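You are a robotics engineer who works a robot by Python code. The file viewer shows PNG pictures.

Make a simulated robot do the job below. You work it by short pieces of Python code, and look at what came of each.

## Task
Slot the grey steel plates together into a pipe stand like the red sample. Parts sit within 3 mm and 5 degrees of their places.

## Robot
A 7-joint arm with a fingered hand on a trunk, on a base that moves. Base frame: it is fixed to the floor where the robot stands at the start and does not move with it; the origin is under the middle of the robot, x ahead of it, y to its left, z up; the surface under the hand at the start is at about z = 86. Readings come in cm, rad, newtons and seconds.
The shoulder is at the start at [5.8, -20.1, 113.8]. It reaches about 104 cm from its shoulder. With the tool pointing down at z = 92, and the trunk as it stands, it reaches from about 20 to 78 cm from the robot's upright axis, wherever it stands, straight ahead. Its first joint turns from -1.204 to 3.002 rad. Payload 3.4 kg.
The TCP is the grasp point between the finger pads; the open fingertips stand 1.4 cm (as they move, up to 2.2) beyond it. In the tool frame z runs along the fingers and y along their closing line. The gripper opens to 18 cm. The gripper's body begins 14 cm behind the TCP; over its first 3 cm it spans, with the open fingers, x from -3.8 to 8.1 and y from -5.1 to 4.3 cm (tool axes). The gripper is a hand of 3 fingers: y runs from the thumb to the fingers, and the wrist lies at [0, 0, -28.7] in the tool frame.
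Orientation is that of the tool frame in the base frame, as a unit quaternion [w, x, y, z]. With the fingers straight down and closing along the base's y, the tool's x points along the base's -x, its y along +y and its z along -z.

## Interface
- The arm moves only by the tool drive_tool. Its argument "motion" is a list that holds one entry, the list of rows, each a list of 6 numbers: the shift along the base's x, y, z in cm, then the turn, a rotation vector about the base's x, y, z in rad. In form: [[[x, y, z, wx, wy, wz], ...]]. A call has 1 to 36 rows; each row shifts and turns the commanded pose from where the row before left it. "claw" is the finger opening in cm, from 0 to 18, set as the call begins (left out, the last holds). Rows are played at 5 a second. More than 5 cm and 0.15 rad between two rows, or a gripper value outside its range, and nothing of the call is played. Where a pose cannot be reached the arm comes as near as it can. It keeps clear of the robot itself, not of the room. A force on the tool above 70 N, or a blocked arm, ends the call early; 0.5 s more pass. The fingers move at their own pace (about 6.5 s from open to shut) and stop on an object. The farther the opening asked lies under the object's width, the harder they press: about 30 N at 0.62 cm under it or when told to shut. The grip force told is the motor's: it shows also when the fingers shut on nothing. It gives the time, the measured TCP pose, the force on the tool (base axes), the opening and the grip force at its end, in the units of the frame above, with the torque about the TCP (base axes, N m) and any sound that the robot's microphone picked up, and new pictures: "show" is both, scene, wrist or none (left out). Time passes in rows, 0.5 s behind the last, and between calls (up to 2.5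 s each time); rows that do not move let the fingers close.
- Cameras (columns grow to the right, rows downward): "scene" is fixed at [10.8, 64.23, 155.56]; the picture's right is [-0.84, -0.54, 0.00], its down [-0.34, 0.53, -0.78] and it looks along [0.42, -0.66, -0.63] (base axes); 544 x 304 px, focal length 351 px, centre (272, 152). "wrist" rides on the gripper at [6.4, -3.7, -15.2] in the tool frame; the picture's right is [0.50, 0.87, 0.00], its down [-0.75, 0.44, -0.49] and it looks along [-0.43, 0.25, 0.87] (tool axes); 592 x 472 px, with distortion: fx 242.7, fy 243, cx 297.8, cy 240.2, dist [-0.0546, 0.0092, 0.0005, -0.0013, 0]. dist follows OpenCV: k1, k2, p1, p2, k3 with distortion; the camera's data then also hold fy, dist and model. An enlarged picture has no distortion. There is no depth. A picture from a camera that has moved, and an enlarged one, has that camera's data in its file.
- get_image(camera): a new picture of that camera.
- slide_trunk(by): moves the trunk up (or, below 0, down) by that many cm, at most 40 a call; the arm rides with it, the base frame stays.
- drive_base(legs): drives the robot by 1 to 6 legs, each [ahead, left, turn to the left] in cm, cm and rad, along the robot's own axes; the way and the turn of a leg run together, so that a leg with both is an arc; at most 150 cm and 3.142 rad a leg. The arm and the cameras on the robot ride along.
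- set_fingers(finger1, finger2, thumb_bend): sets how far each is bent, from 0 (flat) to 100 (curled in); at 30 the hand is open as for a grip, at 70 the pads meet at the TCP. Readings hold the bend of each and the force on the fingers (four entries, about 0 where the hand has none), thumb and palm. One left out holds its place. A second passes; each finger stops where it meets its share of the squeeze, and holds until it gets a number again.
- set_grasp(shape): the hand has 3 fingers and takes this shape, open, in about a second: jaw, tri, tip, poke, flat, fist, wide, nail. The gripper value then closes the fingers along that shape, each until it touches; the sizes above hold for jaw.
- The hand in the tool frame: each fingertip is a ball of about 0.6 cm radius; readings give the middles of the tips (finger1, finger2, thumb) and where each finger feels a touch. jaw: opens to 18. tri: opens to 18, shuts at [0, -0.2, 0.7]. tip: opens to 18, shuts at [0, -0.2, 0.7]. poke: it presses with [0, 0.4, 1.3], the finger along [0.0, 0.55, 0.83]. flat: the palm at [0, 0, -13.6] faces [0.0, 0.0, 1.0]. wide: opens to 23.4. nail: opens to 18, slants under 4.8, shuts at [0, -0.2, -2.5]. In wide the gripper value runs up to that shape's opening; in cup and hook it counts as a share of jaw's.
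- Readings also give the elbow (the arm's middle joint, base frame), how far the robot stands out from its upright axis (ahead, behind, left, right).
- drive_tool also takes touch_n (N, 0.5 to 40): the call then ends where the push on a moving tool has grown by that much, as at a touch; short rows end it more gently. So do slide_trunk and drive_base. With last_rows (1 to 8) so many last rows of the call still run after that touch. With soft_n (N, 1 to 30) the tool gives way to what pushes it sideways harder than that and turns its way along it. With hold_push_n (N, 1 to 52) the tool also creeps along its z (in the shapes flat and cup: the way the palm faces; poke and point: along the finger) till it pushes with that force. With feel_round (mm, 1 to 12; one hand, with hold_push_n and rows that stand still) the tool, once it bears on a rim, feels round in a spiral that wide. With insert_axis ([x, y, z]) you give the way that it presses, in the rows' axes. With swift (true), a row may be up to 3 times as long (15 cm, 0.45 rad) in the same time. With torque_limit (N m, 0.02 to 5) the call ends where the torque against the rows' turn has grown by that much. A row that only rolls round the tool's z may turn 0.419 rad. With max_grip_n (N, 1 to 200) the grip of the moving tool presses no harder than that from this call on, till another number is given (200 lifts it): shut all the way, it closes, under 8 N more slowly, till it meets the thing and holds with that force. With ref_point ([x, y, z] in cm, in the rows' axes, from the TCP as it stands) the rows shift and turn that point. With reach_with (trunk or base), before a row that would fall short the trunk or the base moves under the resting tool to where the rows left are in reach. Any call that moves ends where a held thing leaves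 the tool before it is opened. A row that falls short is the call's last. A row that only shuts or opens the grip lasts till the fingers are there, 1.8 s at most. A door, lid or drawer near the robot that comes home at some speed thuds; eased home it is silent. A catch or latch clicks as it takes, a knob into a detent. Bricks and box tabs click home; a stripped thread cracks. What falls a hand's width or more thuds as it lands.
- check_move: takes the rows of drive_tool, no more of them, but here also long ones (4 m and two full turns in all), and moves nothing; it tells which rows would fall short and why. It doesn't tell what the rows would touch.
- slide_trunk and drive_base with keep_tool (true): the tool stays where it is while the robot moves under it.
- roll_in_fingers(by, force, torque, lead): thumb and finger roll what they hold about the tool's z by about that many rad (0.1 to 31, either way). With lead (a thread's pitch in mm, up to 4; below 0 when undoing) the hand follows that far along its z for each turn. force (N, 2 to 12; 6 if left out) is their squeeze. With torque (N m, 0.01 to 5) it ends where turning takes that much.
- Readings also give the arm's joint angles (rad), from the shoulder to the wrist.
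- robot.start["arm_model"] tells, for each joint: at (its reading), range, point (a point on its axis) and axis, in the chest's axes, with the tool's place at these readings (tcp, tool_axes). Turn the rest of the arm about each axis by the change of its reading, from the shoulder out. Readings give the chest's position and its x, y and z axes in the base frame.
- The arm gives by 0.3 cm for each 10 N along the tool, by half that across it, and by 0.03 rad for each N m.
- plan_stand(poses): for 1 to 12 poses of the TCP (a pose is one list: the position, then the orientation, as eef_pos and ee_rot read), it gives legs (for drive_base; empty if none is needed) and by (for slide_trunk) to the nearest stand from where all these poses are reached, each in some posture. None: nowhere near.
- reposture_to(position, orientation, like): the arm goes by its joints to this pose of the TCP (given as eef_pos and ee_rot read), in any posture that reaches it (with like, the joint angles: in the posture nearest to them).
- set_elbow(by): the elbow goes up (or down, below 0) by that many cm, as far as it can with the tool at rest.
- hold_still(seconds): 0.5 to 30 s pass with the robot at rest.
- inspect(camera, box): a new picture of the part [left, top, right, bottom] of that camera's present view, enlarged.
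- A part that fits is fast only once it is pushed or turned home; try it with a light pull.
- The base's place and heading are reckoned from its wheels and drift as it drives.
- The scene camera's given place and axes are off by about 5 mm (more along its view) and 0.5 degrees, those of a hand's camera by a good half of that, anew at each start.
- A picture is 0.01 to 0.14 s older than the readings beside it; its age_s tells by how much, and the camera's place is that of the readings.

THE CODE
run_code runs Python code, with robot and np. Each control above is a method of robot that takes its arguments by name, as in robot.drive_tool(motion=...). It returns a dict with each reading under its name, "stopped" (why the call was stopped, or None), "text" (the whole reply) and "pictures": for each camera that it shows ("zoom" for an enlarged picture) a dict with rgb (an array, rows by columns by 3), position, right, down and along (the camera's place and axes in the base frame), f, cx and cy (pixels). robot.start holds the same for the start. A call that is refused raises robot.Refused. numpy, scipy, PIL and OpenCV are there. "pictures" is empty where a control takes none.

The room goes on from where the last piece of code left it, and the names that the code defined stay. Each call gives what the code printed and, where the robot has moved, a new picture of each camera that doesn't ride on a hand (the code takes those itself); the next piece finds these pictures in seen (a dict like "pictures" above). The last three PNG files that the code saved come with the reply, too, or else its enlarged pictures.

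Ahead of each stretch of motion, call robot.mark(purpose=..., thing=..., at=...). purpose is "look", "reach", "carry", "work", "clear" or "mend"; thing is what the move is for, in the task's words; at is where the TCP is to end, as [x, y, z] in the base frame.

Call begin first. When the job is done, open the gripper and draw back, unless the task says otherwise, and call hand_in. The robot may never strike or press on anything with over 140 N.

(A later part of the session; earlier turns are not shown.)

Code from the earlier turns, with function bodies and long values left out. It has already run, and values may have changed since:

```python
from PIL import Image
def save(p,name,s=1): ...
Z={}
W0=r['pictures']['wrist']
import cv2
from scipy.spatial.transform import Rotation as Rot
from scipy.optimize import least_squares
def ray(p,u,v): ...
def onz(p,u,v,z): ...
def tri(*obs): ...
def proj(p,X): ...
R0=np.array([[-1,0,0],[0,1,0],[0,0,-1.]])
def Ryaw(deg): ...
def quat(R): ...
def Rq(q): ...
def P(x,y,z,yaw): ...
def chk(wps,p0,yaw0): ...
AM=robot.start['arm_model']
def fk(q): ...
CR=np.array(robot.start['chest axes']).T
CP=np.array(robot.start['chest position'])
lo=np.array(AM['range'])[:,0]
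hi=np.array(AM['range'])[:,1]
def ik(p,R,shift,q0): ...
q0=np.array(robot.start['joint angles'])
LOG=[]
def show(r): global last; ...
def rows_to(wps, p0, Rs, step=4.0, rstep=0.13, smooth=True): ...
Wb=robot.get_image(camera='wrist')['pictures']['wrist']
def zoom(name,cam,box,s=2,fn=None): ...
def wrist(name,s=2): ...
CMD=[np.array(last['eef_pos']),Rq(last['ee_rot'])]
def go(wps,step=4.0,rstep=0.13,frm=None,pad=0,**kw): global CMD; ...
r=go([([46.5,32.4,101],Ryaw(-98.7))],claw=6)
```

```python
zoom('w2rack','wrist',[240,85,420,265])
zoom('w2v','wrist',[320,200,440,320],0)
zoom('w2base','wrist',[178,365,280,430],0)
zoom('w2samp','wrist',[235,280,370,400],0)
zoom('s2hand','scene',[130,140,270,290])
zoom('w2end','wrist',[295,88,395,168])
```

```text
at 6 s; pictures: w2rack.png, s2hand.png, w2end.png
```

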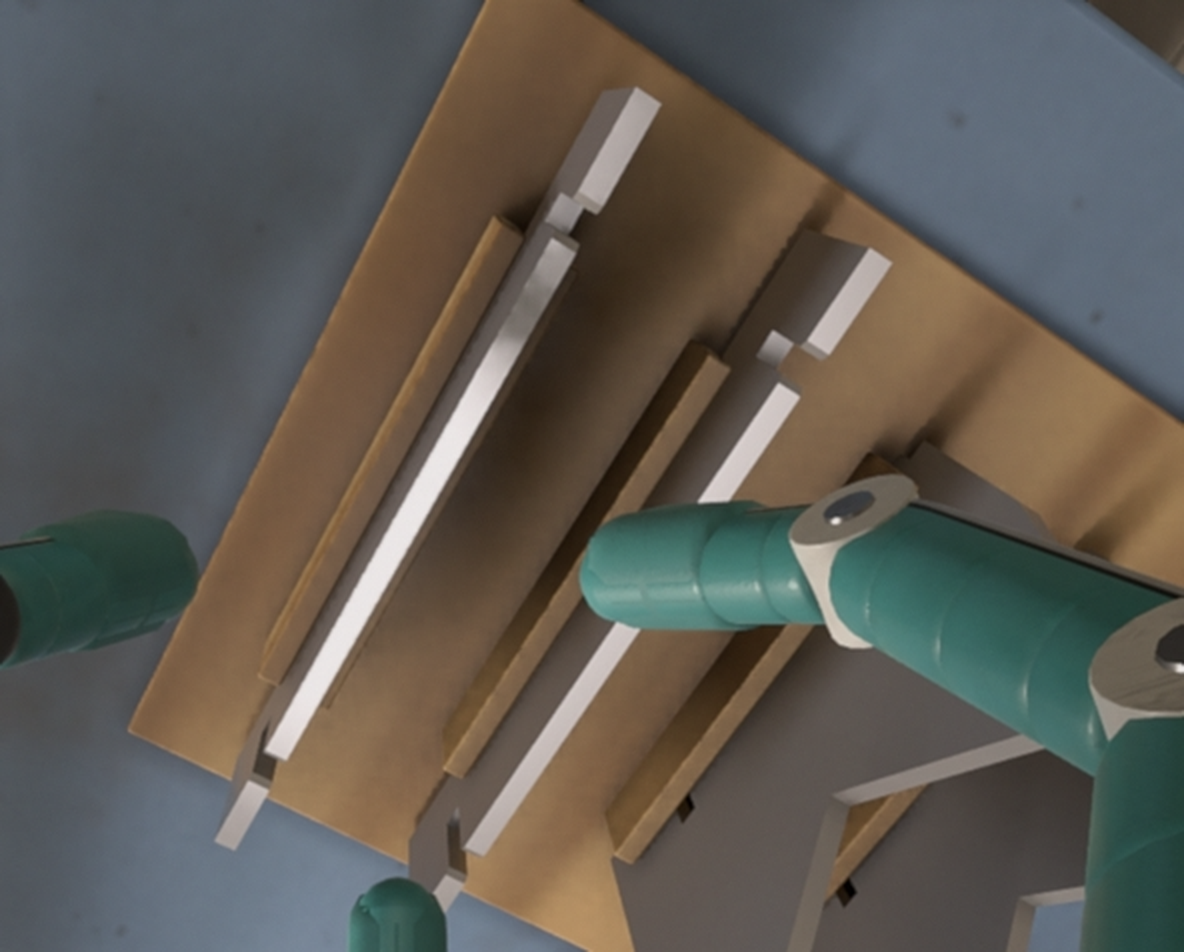

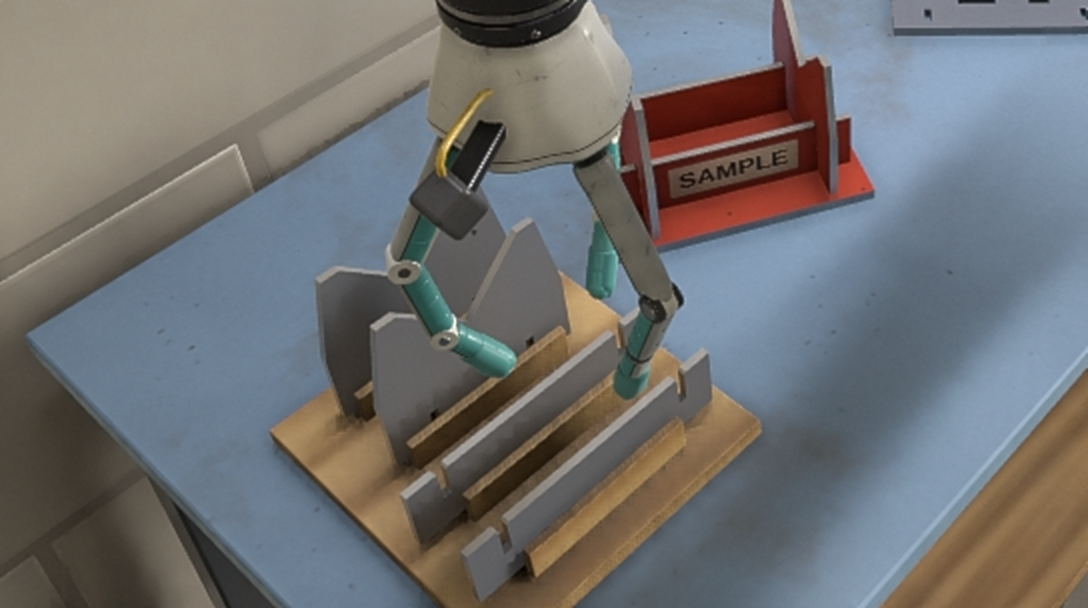

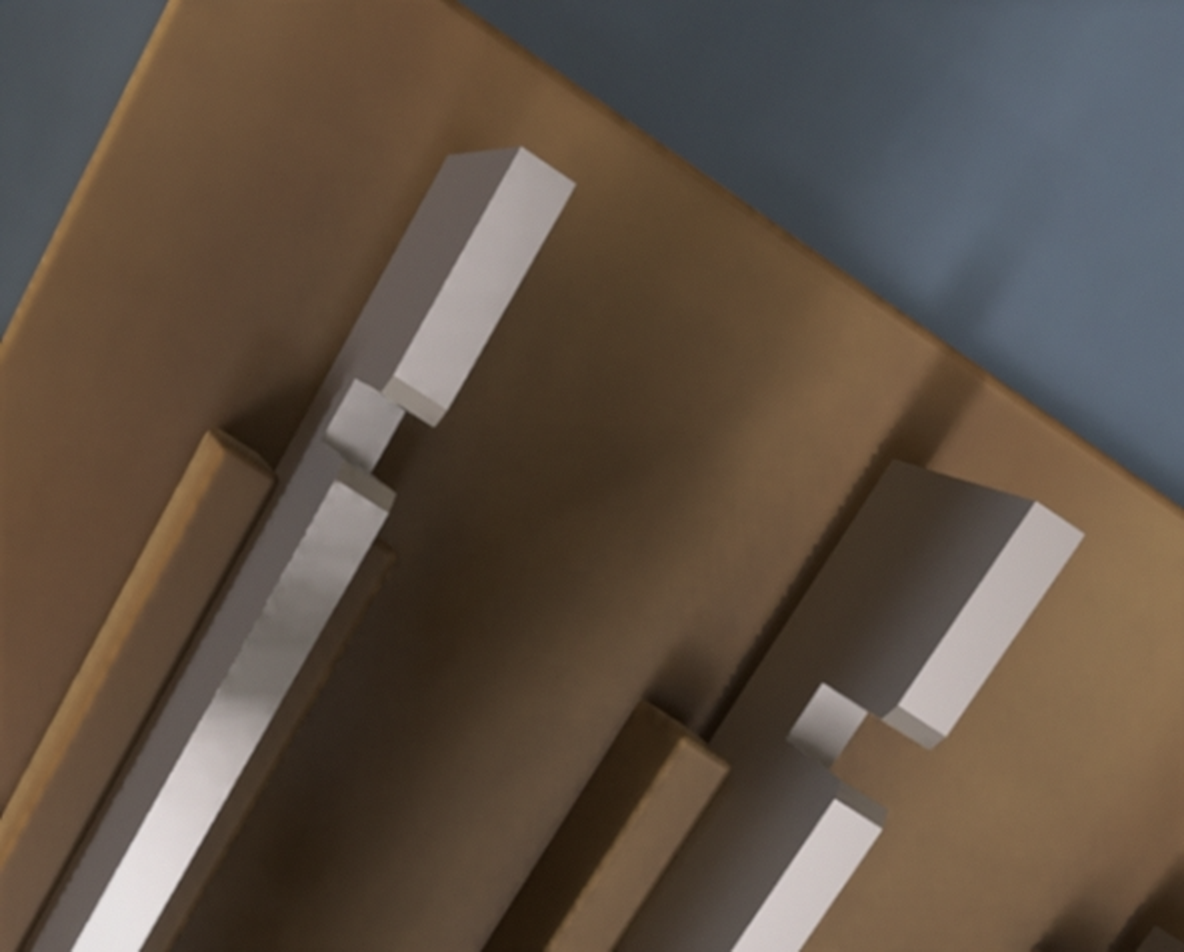

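```python
OBS={
'r1A1':dict(w2rack=(636,87),w2end=(521,147),w1rack=(932,541),rack1=(363,475)),
'r1A2':dict(w2rack=(661,103),w2end=(576,183),w1rack=(922,550),rack1=(350,463)),
'r1B1':dict(w2rack=(215,841),w1rack=(540,153),rack1=(814,91),wrack=(700,203)),
'r1B2':dict(w2rack=(234,850),w1rack=(527,169),rack1=(803,84),wrack=(686,217)),
'r1A1b':dict(w2end=(447,157),rack1=(387,560)),
'r1B1b':dict(w1rack=(516,155),rack1=(822,178),wrack=(637,165)),
'r1nA_o':dict(w2end=(394,376),w1rack=(897,506),rack1=(414,428)),
'r1nA_i':dict(w2end=(337,480),w1rack=(878,486),rack1=(442,408)),
'r1nB_i':dict(w2rack=(266,750),w1rack=(610,223),rack1=(749,145)),
'r1nAb_o':dict(w2end=(356,379),rack1=(445,455)),
'r1nAb_i':dict(w2end=(324,433),rack1=(432,467)),
'r2A1':dict(w2rack=(870,248),w2end=(1036,501),w1rack=(808,661),rack1=(250,365)),
'r2A2':dict(w2rack=(892,263),w2end=(1084,534),w1rack=(798,671),rack1=(237,354)),
'r2nB_i':dict(w2rack=(465,847),w1rack=(485,374),rack1=(636,57)),
'r2B1':dict(w1rack=(419,315),rack1=(700,7),wrack=(562,339)),
'v1A1':dict(w1rack=(681,799),wrack=(811,812),rack2=(421,316)),
'v1A2':dict(w1rack=(670,809),wrack=(798,821),rack2=(409,306)),
'v2A1':dict(w1rack=(560,914),wrack=(673,912),rack2=(316,226)),
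'v1B2':dict(w1rack=(399,595),wrack=(570,638),rack2=(703,103)),
'v2B2':dict(w1rack=(284,735),wrack=(436,757),rack2=(598,27)),
'v1n1':dict(w1rack=(528,648),wrack=(646,650),rack2=(595,301),w2rack=(836,794)),
'v2n1':dict(w1rack=(421,769),wrack=(519,753),rack2=(494,219),w2rack=(1021,895)),
'rk1':dict(w1rack=(547,46),wrack=(676,62),rack1=(912,220),w2rack=(129,731)),
'rk2':dict(w1rack=(138,600),wrack=(191,550)),
'h1':dict(base=(321,208),wbase=(497,765)),
'h2':dict(base=(338,390),wbase=(895,736)),
'h3':dict(base=(685,206),wbase=(266,97)),
'h4':dict(base=(729,388),wbase=(735,57)),
'c1':dict(base=(238,182),wbase=(480,892)),
'c2':dict(base=(252,424),wbase=(990,857)),
}
CAL=dict(w=np.zeros(6),s=np.zeros(6))
def cam(p,w=None,s=None,dp=None):
    q=dict(p);A=np.stack([p['right'],p['down'],p['along']],1);U,_,Vt=np.linalg.svd(A);A=U@Vt
    c=(CAL['w'] if w is None else w) if p['cam']=='wrist' else (CAL['s'] if s is None else s)
    pos=np.array(p['position'])+A@c[:3];A=A@Rot.from_rotvec(c[3:]).as_matrix()
    if dp is not None and p['cam']=='wrist':
        Rd=Rot.from_rotvec(dp[3:]).as_matrix();pos=p['tcp']+Rd@(pos-p['tcp'])+dp[:3];A=Rd@A
    q['position']=pos;q['right'],q['down'],q['along']=A.T
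    return q
names=list(OBS);X0=np.array([tri(*[(Z[k],u/2,v/2) for k,(u,v) in OBS[n].items()])[0] for n in names])
def grp(k): return 1 if k.startswith('w1') else 2 if k.startswith('w2') else 0
def res(x):
    w,s=x[:6],x[6:12];dp=x[12:30].reshape(3,6);X=x[30:].reshape(-1,3)
    C={k:cam(Z[k],w,s,dp[grp(k)]) for k in {k for n in names for k in OBS[n]}}
    out=[(proj(C[k],X[i])[0]-np.array(uv)/2)/0.6 for i,n in enumerate(names) for k,uv in OBS[n].items()]
    return np.r_[np.concatenate(out),w/np.r_[[.25]*3,[.005]*3],s/np.r_[.5,.5,.8,[.009]*3],dp[0]/np.r_[.3,.3,.05,.002,.002,.005],(dp[1:]/np.r_[[.05]*3,[.0015]*3]).ravel()]
s=least_squares(res,np.r_[np.zeros(30),X0.ravel()],loss='soft_l1')
print(s.x[:30].reshape(-1,6),np.sqrt(np.mean(s.fun**2)))
PT=dict(zip(names,s.x[30:].reshape(-1,3)))
for n in names: print(n,PT[n])
CAL=dict(w=s.x[:6],s=s.x[6:12]);DP=s.x[12:30].reshape(3,6)
c=cam(Z['wbase'],dp=DP[0]);zb=np.mean([PT[k][2] for k in ['h1','h2','h3','h4']])
H=np.array([onz(c,*(np.array(OBS[k]['wbase'])/2),zb) for k in ['h1','h2','h3','h4']]);BC=H.mean(0);ux=(H[0]+H[1]-H[2]-H[3]);ux/=np.linalg.norm(ux);uy=np.cross([0,0,1],ux)
print(BC,np.degrees(np.arctan2(ux[1],ux[0])))
for hole in [[(228,82),(296,77),(305,112),(239,117)],[(698,42),(766,37),(773,73),(706,78)],[(465,755),(522,751),(530,776),(474,780)],[(864,726),(921,722),(927,747),(870,751)],[(383,244),(408,242),(463,416),(440,418)],[(686,226),(710,224),(734,320),(711,322)],[(486,558),(508,557),(534,638),(513,640)],[(749,469),(771,467),(810,623),(788,624)],[(480,892),(990,857)]]:
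    print([tuple(np.round([(onz(c,u/2,v/2,zb)-BC)@ux,(onz(c,u/2,v/2,zb)-BC)@uy],2).tolist()) for u,v in hole])
```

```text
[[ 0.355  0.206  0.195 -0.002  0.     0.004]
 [ 0.109 -0.407  0.099 -0.001 -0.006 -0.001]
 [ 0.125 -0.308 -0.001  0.     0.001 -0.   ]
 [-0.006  0.015  0.005  0.    -0.     0.   ]
 [ 0.002 -0.006 -0.007 -0.    -0.    -0.001]] 1.3744506971449435
r1A1 [47.597 41.075 91.917]
r1A2 [48.08  41.008 92.006]
r1B1 [45.193 24.334 91.903]
r1B2 [45.67  24.264 91.886]
r1A1b [47.589 41.078 87.724]
r1B1b [45.178 24.362 87.747]
r1nA_o [47.339 39.302 92.009]
r1nA_i [47.23  38.452 91.931]
r1nB_i [45.582 27.006 91.983]
r1nAb_o [47.225 39.164 90.597]
r1nAb_i [47.294 38.67  89.29 ]
r2A1 [52.568 40.354 91.978]
r2A2 [53.039 40.283 92.043]
r2nB_i [50.564 26.227 91.907]
r2B1 [50.167 23.657 91.985]
v1A1 [57.098 36.427 98.338]
v1A2 [57.551 36.357 98.355]
v2A1 [62.053 35.705 98.311]
v1B2 [56.092 26.076 98.311]
v2B2 [61.052 25.413 98.371]
v1n1 [56.326 31.365 94.418]
v2n1 [61.271 30.649 94.358]
rk1 [42.323 23.668 86.908]
rk2 [63.181 20.727 86.731]
h1 [ 59.379 -24.405  86.551]
h2 [ 53.741 -15.82   86.575]
h3 [ 48.967 -31.319  86.474]
h4 [ 43.306 -22.718  86.501]
c1 [ 62.58  -24.181  86.586]
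c2 [ 55.15  -12.82   86.578]
[ 51.351 -23.562  86.525] 33.36576000606737
[(-6.52, -5.84), (-6.51, -4.35), (-5.96, -4.41), (-5.97, -5.87)]
[(-6.52, 4.43), (-6.51, 5.9), (-5.95, 5.87), (-5.96, 4.41)]
[(5.98, -5.86), (5.98, -4.38), (6.53, -4.39), (6.53, -5.85)]
[(5.98, 4.42), (5.99, 5.87), (6.53, 5.88), (6.53, 4.41)]
[(-3.74, -3.67), (-3.74, -3.1), (-0.67, -3.13), (-0.67, -3.68)]
[(-3.63, 3.17), (-3.63, 3.71), (-1.98, 3.71), (-1.98, 3.18)]
[(2.01, -3.68), (2.02, -3.15), (3.65, -3.15), (3.66, -3.68)]
[(0.7, 3.18), (0.7, 3.71), (3.77, 3.71), (3.76, 3.16)]
[(9.05, -6.73), (9.07, 6.87)]
at 6 s; pictures: none, as the robot has not moved
```

```python
from scipy.ndimage import map_coordinates,gaussian_filter
from PIL import ImageDraw
for k in ['r1nAb_o','r1nAb_i']: OBS.pop(k)
names=list(OBS);X0=np.array([PT[n] for n in names])
s=least_squares(res,np.r_[np.zeros(30),X0.ravel()],loss='soft_l1')
print(s.x[:30].reshape(-1,6),np.sqrt(np.mean(s.fun**2)))
PT=dict(zip(names,s.x[30:].reshape(-1,3)));CAL=dict(w=s.x[:6].copy(),s=s.x[6:12].copy());DP=s.x[12:30].reshape(3,6)
D=dict(t=0.5,L=8.45,H=4.2,a=6.25,nw=0.275,ch=0.15,nd=2.1,tab=0.75,tc=0.15,tl0=0.71,tl1=3.72,ts0=2.03,ts1=3.61,
       b=3.42,sw=0.275,l0=0.68,l1=3.75,s0=2.0,s1=3.64,h0=4.40,h1=5.87,BL=9.05,BW=6.8,bt=0.8,
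       VW=6.3,VH=10.6,Vs=5.2,Ve=5.15,Vi=3.95,Vn=6.65,vd=2.1,v0=4.43,v1=5.84)
def polys(kind,D):
    g=type('G',(),D)
    if kind in('rail','railN'):
        # origin: middle of the lower (shoulder) edge; long tab at +u
        bot=[(-g.L,0),(-g.ts1,0),(-g.ts1,-g.tab+g.tc),(-g.ts1+g.tc,-g.tab),(-g.ts0-g.tc,-g.tab),(-g.ts0,-g.tab+g.tc),(-g.ts0,0),(g.tl0,0),(g.tl0,-g.tab+g.tc),(g.tl0+g.tc,-g.tab),(g.tl1-g.tc,-g.tab),(g.tl1,-g.tab+g.tc),(g.tl1,0),(g.L,0)] if kind=='rail' else [(-g.L,0),(g.L,0)]
        def notch(c): return [(c+g.nw+g.ch,g.H),(c+g.nw,g.H-g.ch),(c+g.nw,g.H-g.nd),(c-g.nw,g.H-g.nd),(c-g.nw,g.H-g.ch),(c-g.nw-g.ch,g.H)]
        return [np.array(bot+[(g.L,g.H)]+notch(g.a)+notch(-g.a)+[(-g.L,g.H)])],-g.t/2,g.t/2
    if kind=='V':
        h=[(g.b-g.nw-g.ch,0),(g.b-g.nw,g.ch),(g.b-g.nw,g.vd),(g.b+g.nw,g.vd),(g.b+g.nw,g.ch),(g.b+g.nw+g.ch,0),(g.v0,0),(g.v0,-g.tab+g.tc),(g.v0+g.tc,-g.tab),(g.v1-g.tc,-g.tab),(g.v1,-g.tab+g.tc),(g.v1,0),(g.VW,0),(g.VW,g.Vs),(g.Ve,g.VH),(g.Vi,g.VH)]
        return [np.array(h+[(0,g.Vn)]+[(-u,w) for u,w in h[::-1]])],-g.t/2,g.t/2
    if kind=='base':
        def rect(u0,u1,v0,v1): return np.array([(u0,v0),(u1,v0),(u1,v1),(u0,v1)])
        hs=[rect(g.l0,g.l1,g.b-g.sw,g.b+g.sw),rect(-g.s1,-g.s0,g.b-g.sw,g.b+g.sw),rect(g.a-g.sw,g.a+g.sw,g.h0,g.h1),rect(-g.a-g.sw,-g.a+g.sw,g.h0,g.h1)]
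        return [rect(-g.BL,g.BL,-g.BW,g.BW)]+[h[::-1] for h in hs]+[-h[::-1] for h in hs],-g.bt,0
    if kind=='rib':
        return [np.array([(-5.6,-0.8),(5.6,-0.8),(5.6,1.55),(-5.6,1.55)])],-0.95,0.95
def Mk(kind): return np.eye(3) if kind=='base' else np.array([[1,0,0],[0,0,-1],[0,1,0.]])  # poly(x,y),depth -> object
def pose(x): return Rot.from_euler('ZYX',x[3:6]).as_matrix(),np.array(x[:3])
def edges(kind,D):
    Ps,d0,d1=polys(kind,D);E=[];N=[]
    for Pn in Ps:
        n=len(Pn);Q=np.roll(Pn,-1,0);T=Q-Pn;T=T/np.linalg.norm(T,axis=1)[:,None];Nn=np.c_[T[:,1],-T[:,0]]
        E.append(np.stack([np.c_[Pn,[d0]*n],np.c_[Q,[d0]*n]],1));E.append(np.stack([np.c_[Pn,[d1]*n],np.c_[Q,[d1]*n]],1));E.append(np.stack([np.c_[Pn,[d0]*n],np.c_[Pn,[d1]*n]],1))
        N+=[np.c_[Nn,[-1]*n],np.c_[Nn,[1]*n],np.c_[Nn+np.roll(Nn,1,0),[0]*n]]
    M=Mk(kind);return np.concatenate(E)@M.T,np.concatenate(N)@M.T
def inpoly(Ps,X):
    A=np.concatenate(Ps);B=np.concatenate([np.roll(p,-1,0) for p in Ps])
    y=X[:,1:2];x=X[:,0:1];c=((A[:,1]>y)!=(B[:,1]>y))&(x<(B[:,0]-A[:,0])*(y-A[:,1])/(B[:,1]-A[:,1]+1e-12)+A[:,0])
    return c.sum(1)%2==1,A,B
def occl(kind,R,t,X,o):
    Ps,d0,d1=polys(kind,D);RM=R@Mk(kind);Xl=(X-t)@RM;ol=(o-t)@RM;d=ol-Xl
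    dz=np.where(abs(d[:,2])<1e-9,1e-9,d[:,2]);s0=(d0-Xl[:,2])/dz;s1=(d1-Xl[:,2])/dz
    a=np.maximum(np.minimum(s0,s1),0);b=np.minimum(np.maximum(s0,s1),1);ok=b>a
    Pa=(Xl+a[:,None]*d)[:,:2];Pb=(Xl+b[:,None]*d)[:,:2]
    ins,A,B=inpoly(Ps,Pa)
    cr=lambda u,v:u[...,0]*v[...,1]-u[...,1]*v[...,0]
    r=(Pb-Pa)[:,None];sg=(B-A)[None];qp=A[None]-Pa[:,None];den=cr(r,sg)+1e-15;tt=cr(qp,sg)/den;uu=cr(qp,r)/den
    return ok&(ins|((tt>=0)&(tt<=1)&(uu>=0)&(uu<=1)).any(1))
OBJ={};KIND={};GD={};VIEW={}   # VIEW[name]=dict(g=group,objs=[..],occ=[..],mask=[polys])
def vcam(v): return cam(Z[v],dp=GD.get(VIEW[v]['g']))
def tealmask(v):
    im=gaussian_filter(np.asarray(Z[v]['rgb']).astype(float),(1,1,0));m=((im[...,1]>im[...,0]*1.3+4)&(im[...,1]>im[...,2]*0.93)).astype(np.uint8)
    m=cv2.morphologyEx(m,cv2.MORPH_OPEN,np.ones((3,3),np.uint8))
    for pl in VIEW[v].get('mask',[]): cv2.fillPoly(m,[(np.array(pl)/2).astype(np.int32)],1)
    return cv2.dilate(m,np.ones((9,9),np.uint8))>0
def samples(v,o,sp=3.0,trim=1.5):
    c=vcam(v);R,t=pose(OBJ[o]);E,N=edges(KIND[o],D);Ew=E@R.T+t;Nw=N@R.T
    a=proj(c,Ew[:,0]);b=proj(c,Ew[:,1]);Ln=np.linalg.norm(b-a,axis=1);idx=[];fr=[]
    for i,l in enumerate(Ln):
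        if l<2*trim+1 or l>3000: continue
        n=int(np.clip((l-2*trim)/sp,1,40 if trim else 1000));f=(trim+(np.arange(n)+.5)/n*(l-2*trim))/l;idx+=[i]*n;fr+=list(f)
    idx=np.array(idx);fr=np.array(fr);X=Ew[idx,0]*(1-fr[:,None])+Ew[idx,1]*fr[:,None];uv=proj(c,X);h,w=Z[v]['rgb'].shape[:2]
    ok=(uv[:,0]>5)&(uv[:,0]<w-5)&(uv[:,1]>5)&(uv[:,1]<h-5)
    idx,fr,X,uv=idx[ok],fr[ok],X[ok],uv[ok];Xo=X+0.004*Nw[idx];ok=np.ones(len(X),bool)
    for k in VIEW[v]['objs']+VIEW[v].get('occ',[]):
        if k.startswith('rib:'): ok&=~occl('rib',*pose(OBJ[k[4:]]),Xo,c['position'])
        else: ok&=~occl(KIND[k],*pose(OBJ[k]),Xo,c['position'])
    m=tealmask(v);ok&=~m[uv[:,1].astype(int),uv[:,0].astype(int)]
    T=(b-a)[idx]/Ln[idx,None]
    return idx[ok],fr[ok],uv[ok],np.c_[-T[ok,1],T[ok,0]]
def match(v,o,rad,thr=3.0):
    idx,fr,uv,n=samples(v,o)
    if len(idx)==0: return None
    im=gaussian_filter(np.asarray(Z[v]['rgb']).astype(float),(0.5,0.5,0));ss=np.arange(-rad-1,rad+1.01,0.25);T=np.c_[n[:,1],-n[:,0]]
    prof=0
    for dt in(-1,0,1):
        pts=uv[:,None]+ss[None,:,None]*n[:,None]+dt*T[:,None]-0.5
        prof=prof+np.stack([map_coordinates(im[...,k],[pts[...,1],pts[...,0]],order=3,mode='nearest') for k in range(3)],-1)/3
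    g=np.linalg.norm(prof[:,4:]-prof[:,:-4],axis=2)/np.sqrt(3);s2=ss[2:-2]
    pk=np.zeros_like(g,bool);pk[:,1:-1]=(g[:,1:-1]>=g[:,:-2])&(g[:,1:-1]>g[:,2:])&(g[:,1:-1]>thr)
    sc=pk*np.minimum(g,20)*np.exp(-0.5*(s2/(0.6*rad))**2);j=sc.argmax(1);ar=np.arange(len(j));ok=sc[ar,j]>0;j=np.clip(j,1,len(s2)-2)
    y0,y1,y2=g[ar,j-1],g[ar,j],g[ar,j+1];off=s2[j]+0.25*0.5*(y0-y2)/(y0-2*y1+y2-1e-9)
    return dict(v=v,o=o,idx=idx[ok],fr=fr[ok],n=n[ok],m=(uv+off[:,None]*n)[ok],w=np.minimum(1,y1[ok]/10))
def overlay(v,fn,s=2,objs=None):
    im=Image.fromarray(np.asarray(Z[v]['rgb']).astype(np.uint8));im=im.resize((im.width*s,im.height*s),Image.LANCZOS);d=ImageDraw.Draw(im)
    for o in objs or VIEW[v]['objs']:
        for u,w in samples(v,o,2.0,0)[2]*s: d.point((u,w),fill=(255,255,0))
    im.save(fn)
SIGD=np.r_[[.04]*3,[.0012]*3];GSIG={}
def fit(views,objs,dims=(),cal=False,groups=(),rads=(5,3,2),prior=None,verbose=True):
    dims=list(dims);groups=list(groups);o0={o:OBJ[o].copy() for o in objs};d0=np.array([D[k] for k in dims])
    def pack(): return np.r_[np.concatenate([OBJ[o] for o in objs]+[GD[g] for g in groups]+([CAL['w'],CAL['s']] if cal else [])),[D[k] for k in dims]]
    def unpack(x):
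        i=0
        for o in objs: OBJ[o]=x[i:i+6].copy();i+=6
        for g in groups: GD[g]=x[i:i+6].copy();i+=6
        if cal: CAL['w']=x[i:i+6].copy();CAL['s']=x[i+6:i+12].copy();i+=12
        for k in dims: D[k]=float(x[i]);i+=1
    for rad in rads:
        Ms=[m for v in views for o in VIEW[v]['objs'] for m in [match(v,o,rad)] if m is not None and len(m['idx'])]
        ec={};cc={}
        def parts():
            key=tuple(D[k] for k in dims);out=[]
            for m in Ms:
                kk=(KIND[m['o']],key)
                if kk not in ec: ec[kk]=edges(KIND[m['o']],D)[0]
                g=GD.get(VIEW[m['v']]['g']);ck=(m['v'],CAL['w'].tobytes(),CAL['s'].tobytes(),None if g is None else g.tobytes())
                if ck not in cc: cc[ck]=vcam(m['v'])
                E=ec[kk][m['idx']];R,t=pose(OBJ[m['o']]);X=(E[:,0]*(1-m['fr'][:,None])+E[:,1]*m['fr'][:,None])@R.T+t
                out.append(((proj(cc[ck],X)-m['m'])*m['n']).sum(1))
            return out
        def f(x):
            unpack(x);out=[]
            for m,r in zip(Ms,parts()):
                sg=0.2*rad;out.append(m['w']*np.sign(r)*np.sqrt(np.log1p((r/sg)**2))*0.5)
            for o in objs: out.append((OBJ[o]-o0[o])/np.r_[[1]*3,[.1]*3])
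            for g in groups: out.append(GD[g]/GSIG.get(g,SIGD))
            if cal: out+=[CAL['w']/np.r_[[.25]*3,[.005]*3],CAL['s']/np.r_[.5,.5,.8,[.009]*3]]
            out.append((np.array([D[k] for k in dims])-d0)/0.2)
            if prior: out.append(np.atleast_1d(prior()))
            return np.concatenate(out)
        s=least_squares(f,pack(),x_scale='jac',max_nfev=12);unpack(s.x)
    sd=np.sqrt(np.diag(np.linalg.inv(s.jac.T@s.jac)))
    if verbose:
        print(' '.join(f"{m['v']}/{m['o']}:{len(r)},{np.median(abs(r)):.2f}" for m,r in zip(Ms,parts())))
        for i,o in enumerate(objs): print(o,OBJ[o][:3],np.degrees(OBJ[o][3:]),'sd',sd[6*i:6*i+3],np.degrees(sd[6*i+3:6*i+6]))
        if dims: print({k:round(D[k],3) for k in dims})
        if cal: print('cal',CAL['w'][:3],np.degrees(CAL['w'][3:]),CAL['s'][:3],np.degrees(CAL['s'][3:]))
        for g in groups: print('g',g,GD[g][:3],np.degrees(GD[g][3:]))
c1=(PT['r1A1']+PT['r1A2']+PT['r1B1']+PT['r1B2'])/4;dd=PT['r1A1']-PT['r1B1'];ya=np.arctan2(dd[1],dd[0]);nn=np.array([np.sin(ya),-np.cos(ya),0])
for i,(o,k) in enumerate([('r1','railN'),('r2','railN'),('v1','V'),('v2','V')]):
    OBJ[o]=np.r_[c1+nn*5.02*i-[0,0,4.2],ya,0,0];KIND[o]=k
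OBJ['B']=np.r_[np.mean([PT[k] for k in ['h1','h2','h3','h4']],0),np.radians(33.37),0,0];KIND['B']='base'
RK=['r1','r2','v1','v2'];RB=['rib:'+k for k in RK]
for v in ['rack1','rack2','wrack','w1rack','w2rack','w2end','w2v']: VIEW[v]=dict(g=grp(v) if v[0]=='w' else None,objs=RK,occ=RB)
for v in ['base','wbase','w1base','w2base']: VIEW[v]=dict(g=grp(v) if v[0]=='w' else None,objs=['B'])
for i in range(3): GD[i]=DP[i].copy()
GSIG[0]=np.r_[.3,.3,.05,.002,.002,.005]
for v in ['w2rack','rack2','w2base']: overlay(v,'o_'+v+'.png')
```

```text
[[ 0.362  0.202  0.191 -0.002  0.     0.004]
 [ 0.128 -0.4    0.1   -0.001 -0.006 -0.   ]
 [ 0.127 -0.307 -0.001  0.     0.001 -0.   ]
 [-0.006  0.015  0.006 -0.    -0.     0.   ]
 [ 0.002 -0.006 -0.007 -0.    -0.    -0.001]] 0.5756720317599407
at 6 s; pictures: o_w2rack.png, o_rack2.png, o_w2base.png
```

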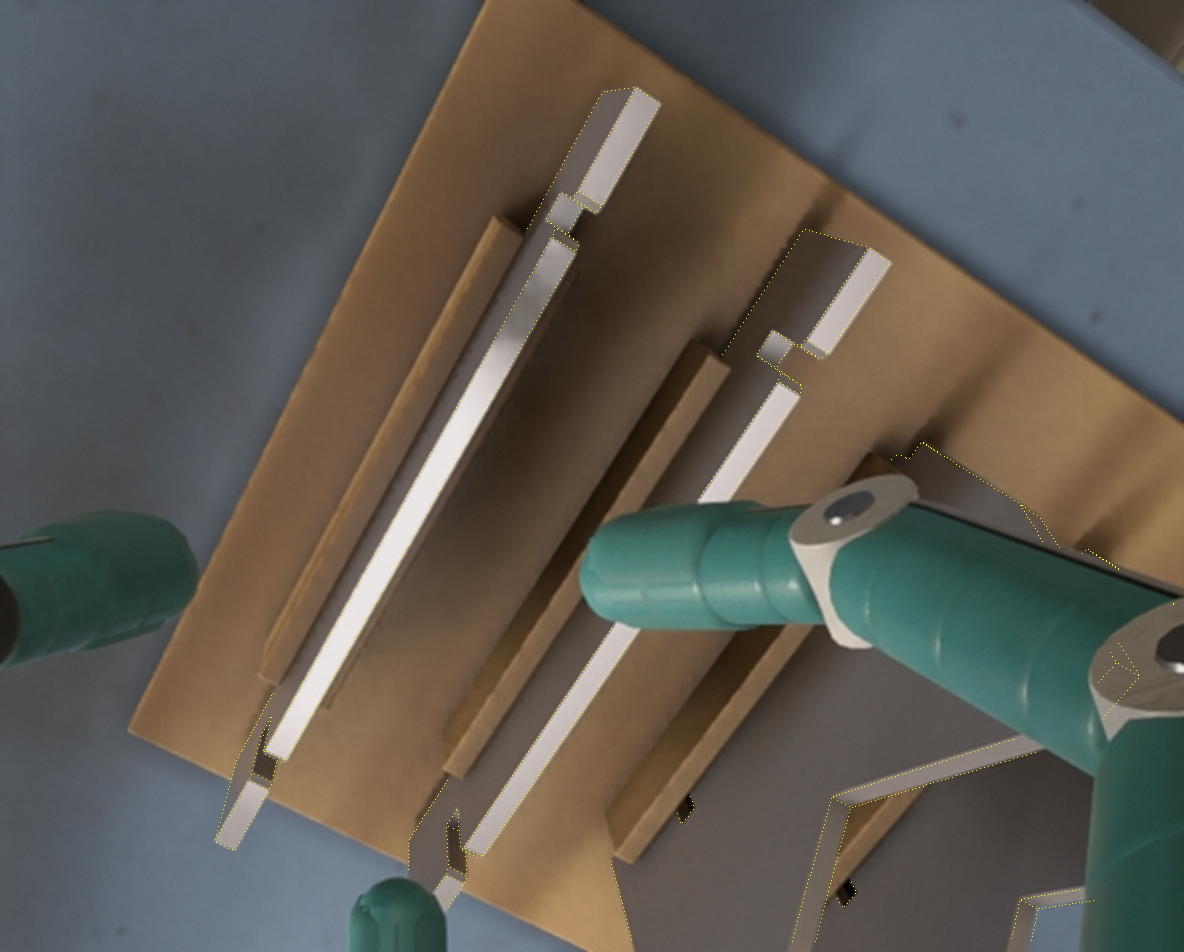

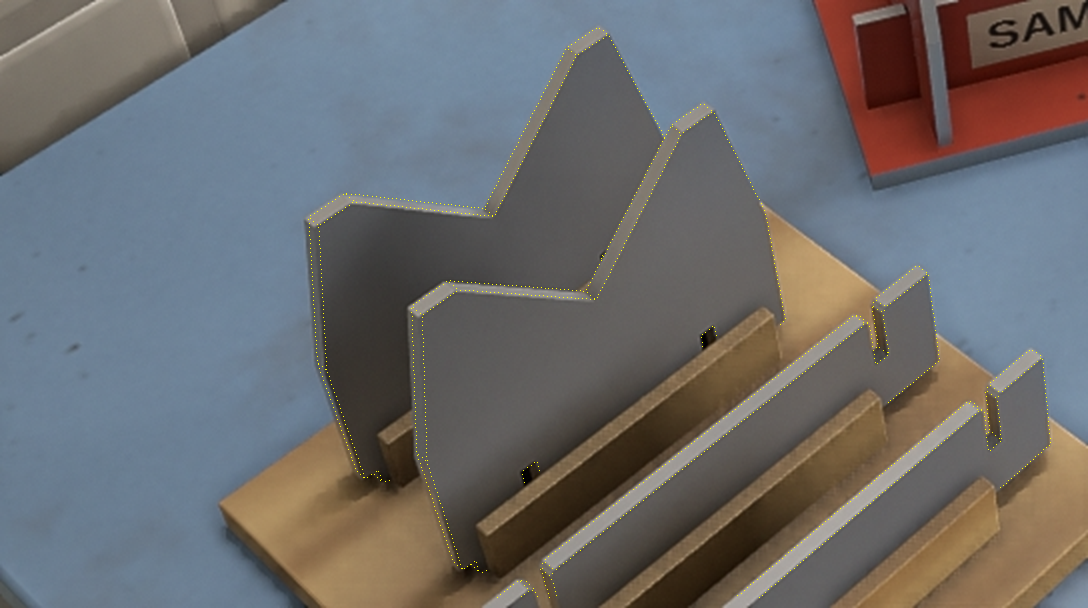

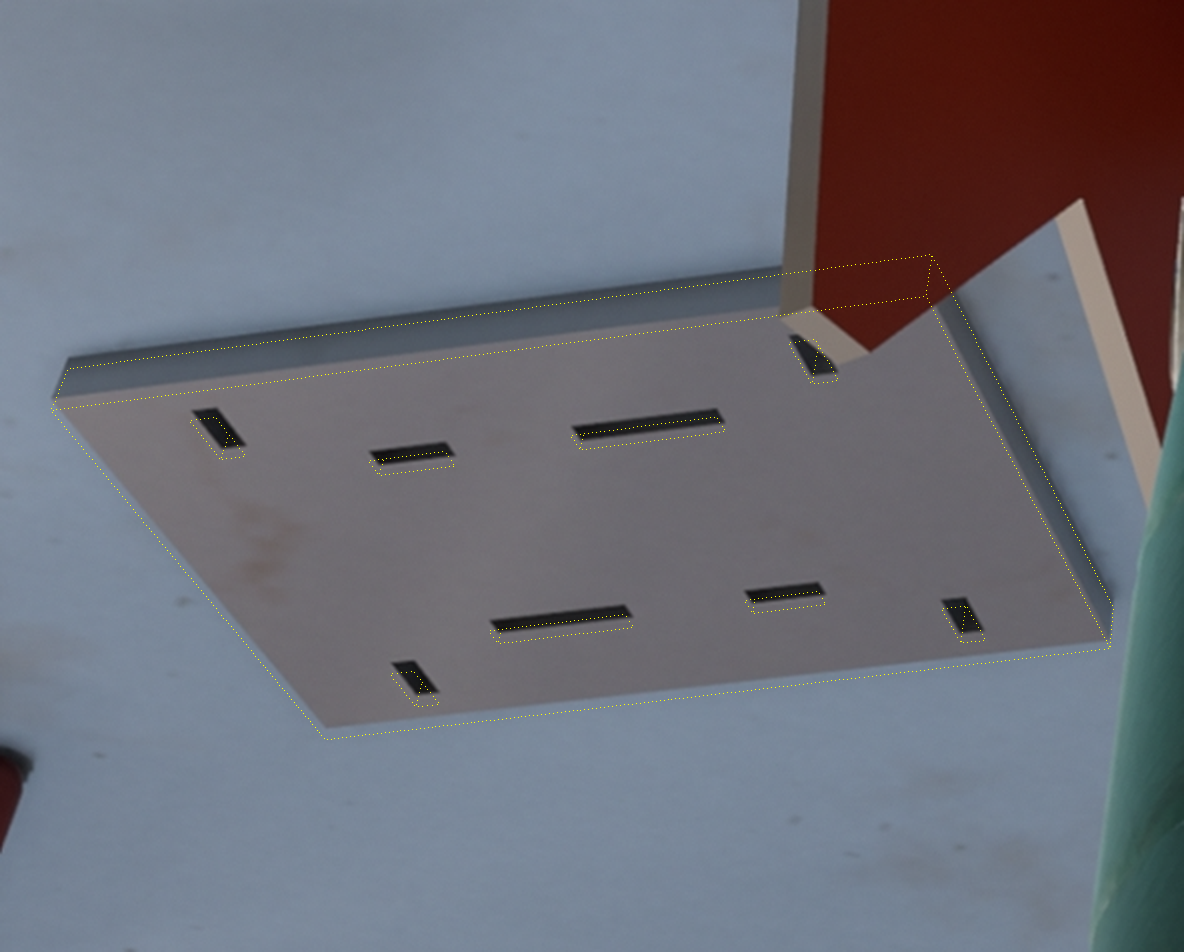

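```python
import time
t0=time.time()
VIEW['w2base']['mask']=[[(780,0),(1184,0),(1184,200),(940,300),(850,380),(780,330)]]
VIEW['w2rack']['mask']=[[(790,520),(900,470),(1184,590),(1184,952),(1085,952),(1090,770),(830,645)]]
GD['tmp']=GD[2].copy();VIEW['w2base']['g']='tmp';GD['tmp'][2]+=0.2;GSIG['tmp']=np.r_[[.1]*3,[.002]*3]
ALLV=list(VIEW)
fit(ALLV,RK+['B'],dims=['t','L','H','a','nd','b','sw','l0','l1','s0','s1','h0','h1','BL','BW','bt','VW','VH','Vs','Ve','Vi','Vn'],cal=True,groups=[0,1,2,'tmp'],rads=(4,2.5,1.5),prior=lambda:OBJ['B'][4:]/0.003)
print(time.time()-t0)
for v in ['w2end','wbase']: overlay(v,'o_'+v+'.png')
```

```text
rack1/r1:218,0.06 rack1/r2:216,0.05 rack1/v1:139,0.09 rack1/v2:68,0.06 rack2/r1:119,0.06 rack2/r2:158,0.05 rack2/v1:244,0.07 rack2/v2:231,0.07 wrack/r1:129,0.07 wrack/r2:186,0.17 wrack/v1:201,0.06 wrack/v2:200,0.07 w1rack/r1:171,0.13 w1rack/r2:167,0.14 w1rack/v1:163,0.08 w1rack/v2:150,0.08 w2rack/r1:227,0.13 w2rack/r2:201,0.10 w2rack/v1:169,0.07 w2rack/v2:35,0.08 w2end/r1:222,0.15 w2end/r2:233,0.16 w2end/v1:10,0.08 w2v/r2:56,0.04 w2v/v1:262,0.06 w2v/v2:200,0.08 base/B:384,0.15 wbase/B:547,0.07 w1base/B:226,0.09 w2base/B:428,0.10
r1 [46.667 32.702 87.835] [81.92  -0.047 -0.065] sd [0.046 0.054 0.213] [0.212 0.068 0.074]
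r2 [51.636 31.994 87.846] [81.907 -0.042 -0.119] sd [0.043 0.045 0.213] [0.212 0.068 0.086]
v1 [56.605 31.291 87.868] [81.919 -0.072 -0.059] sd [0.042 0.042 0.213] [0.212 0.064 0.066]
v2 [61.576 30.581 87.868] [81.909 -0.035 -0.078] sd [0.043 0.047 0.213] [0.213 0.067 0.072]
B [ 51.416 -23.319  86.709] [33.35  -0.041  0.029] sd [0.204 0.106 0.221] [0.212 0.067 0.067]
{'t': 0.518, 'L': 8.433, 'H': 4.233, 'a': 6.222, 'nd': 2.145, 'b': 3.415, 'sw': 0.275, 'l0': 0.68, 'l1': 3.736, 's0': 1.984, 's1': 3.635, 'h0': 4.395, 'h1': 5.849, 'BL': 9.035, 'BW': 6.835, 'bt': 0.796, 'VW': 6.321, 'VH': 10.536, 'Vs': 5.02, 'Ve': 5.221, 'Vi': 4.013, 'Vn': 6.517}
cal [0.394 0.147 0.136] [-0.292  0.004  0.182] [ 0.176 -0.179  0.345] [ 0.11  -0.446 -0.009]
g 0 [ 0.153 -0.175 -0.058] [-0.072  0.089 -0.046]
g 1 [-0.007  0.009  0.028] [ 0.014 -0.009 -0.03 ]
g 2 [ 0.007 -0.002  0.013] [-0.02  -0.004  0.012]
g tmp [-0.015 -0.015 -0.027] [-0.049 -0.019  0.023]
11.118245840072632
at 6 s; pictures: o_w2end.png, o_wbase.png
```

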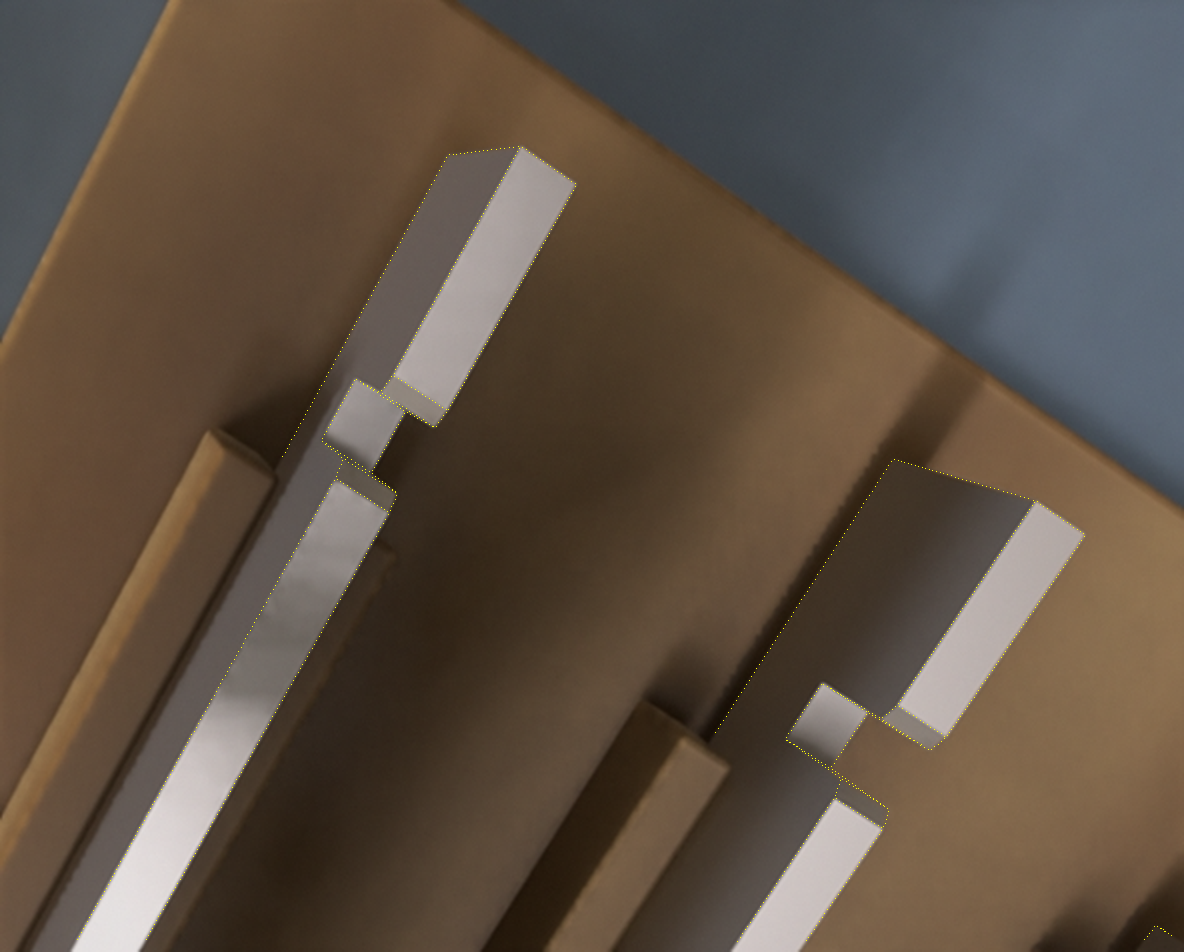

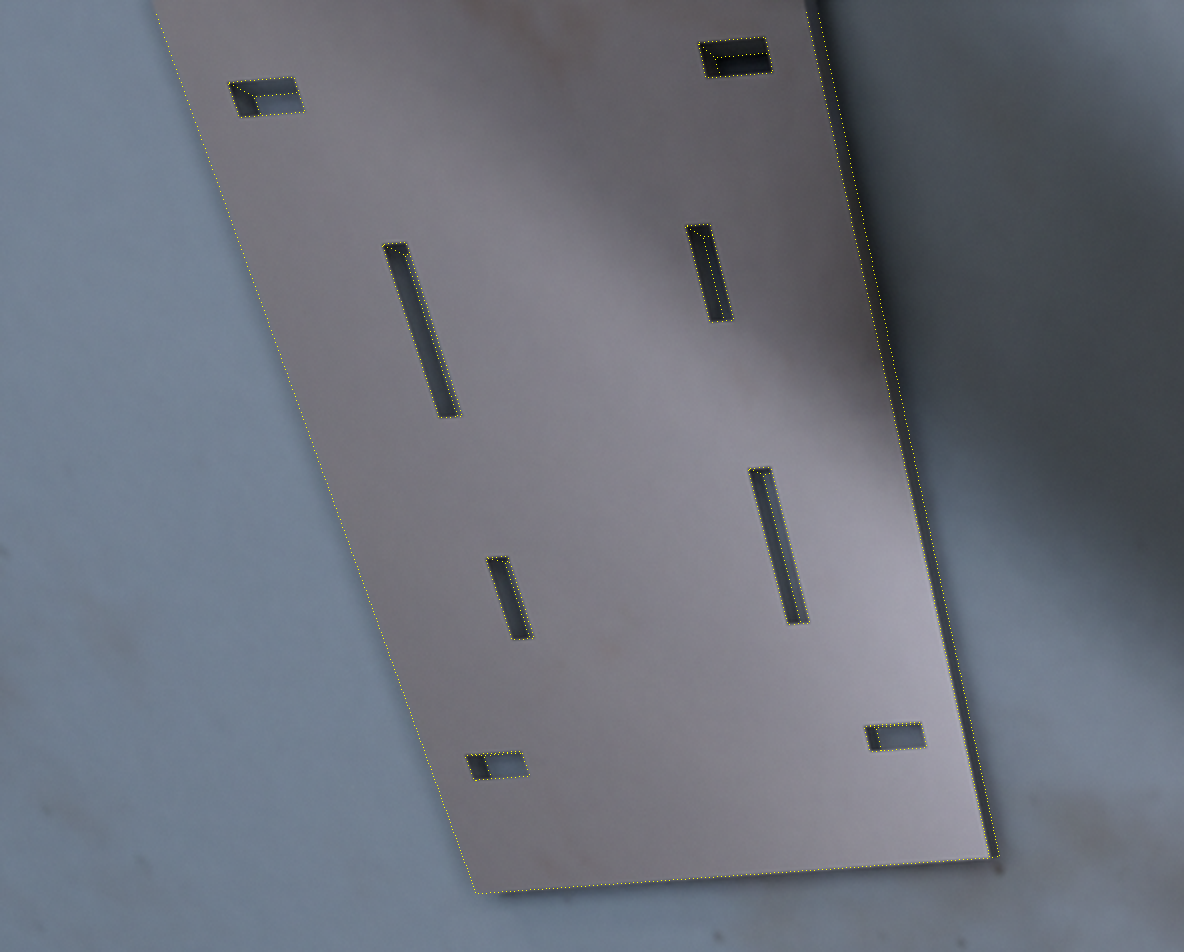

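```python
def grasp_pose(o,h,yoff=0.26):
    R=Ryaw(np.degrees(OBJ[o][3])-180);return OBJ[o][:3]+R[:,1]*yoff+[0,0,h],R
p,R=grasp_pose('r1',3.7)
robot.mark(purpose='reach',thing='first grey rail plate in the rack',at=[float(v) for v in p])
r=go([(p+[0,0,1.5],R),(p,R)],step=1.5,claw=3.2)
print(p)
wrist('w3')
zoom('w3a','wrist',[225,140,365,270])
zoom('s3','scene',[150,180,260,295])
```

```text
stop: None | t 8.2 pos [46.88, 32.61, 91.65] ypr [-98.027  -0.086  -0.075] F [-0.7, 0.0, 0.0] T [-0.02, 0.01, 0.0] w 3.16 gf 0.1
   tips [[1.93, 1.08, 0.69], [-1.83, 1.09, 0.7], [-0.02, -2.17, 0.71]] ff [0.0, 0.1, 0.0, 0.0, 0.0, 0.1] bend [63.0, 63.0, 63.0] q [2.262, 0.061, -1.866, 1.969, 2.032, -1.159, 1.861]
    joints allow a turn about the tool's z of : [1.745, -4.887]
[46.924 32.666 91.535]
at 8 s; pictures: scene, w3.png, w3a.png, s3.png
```

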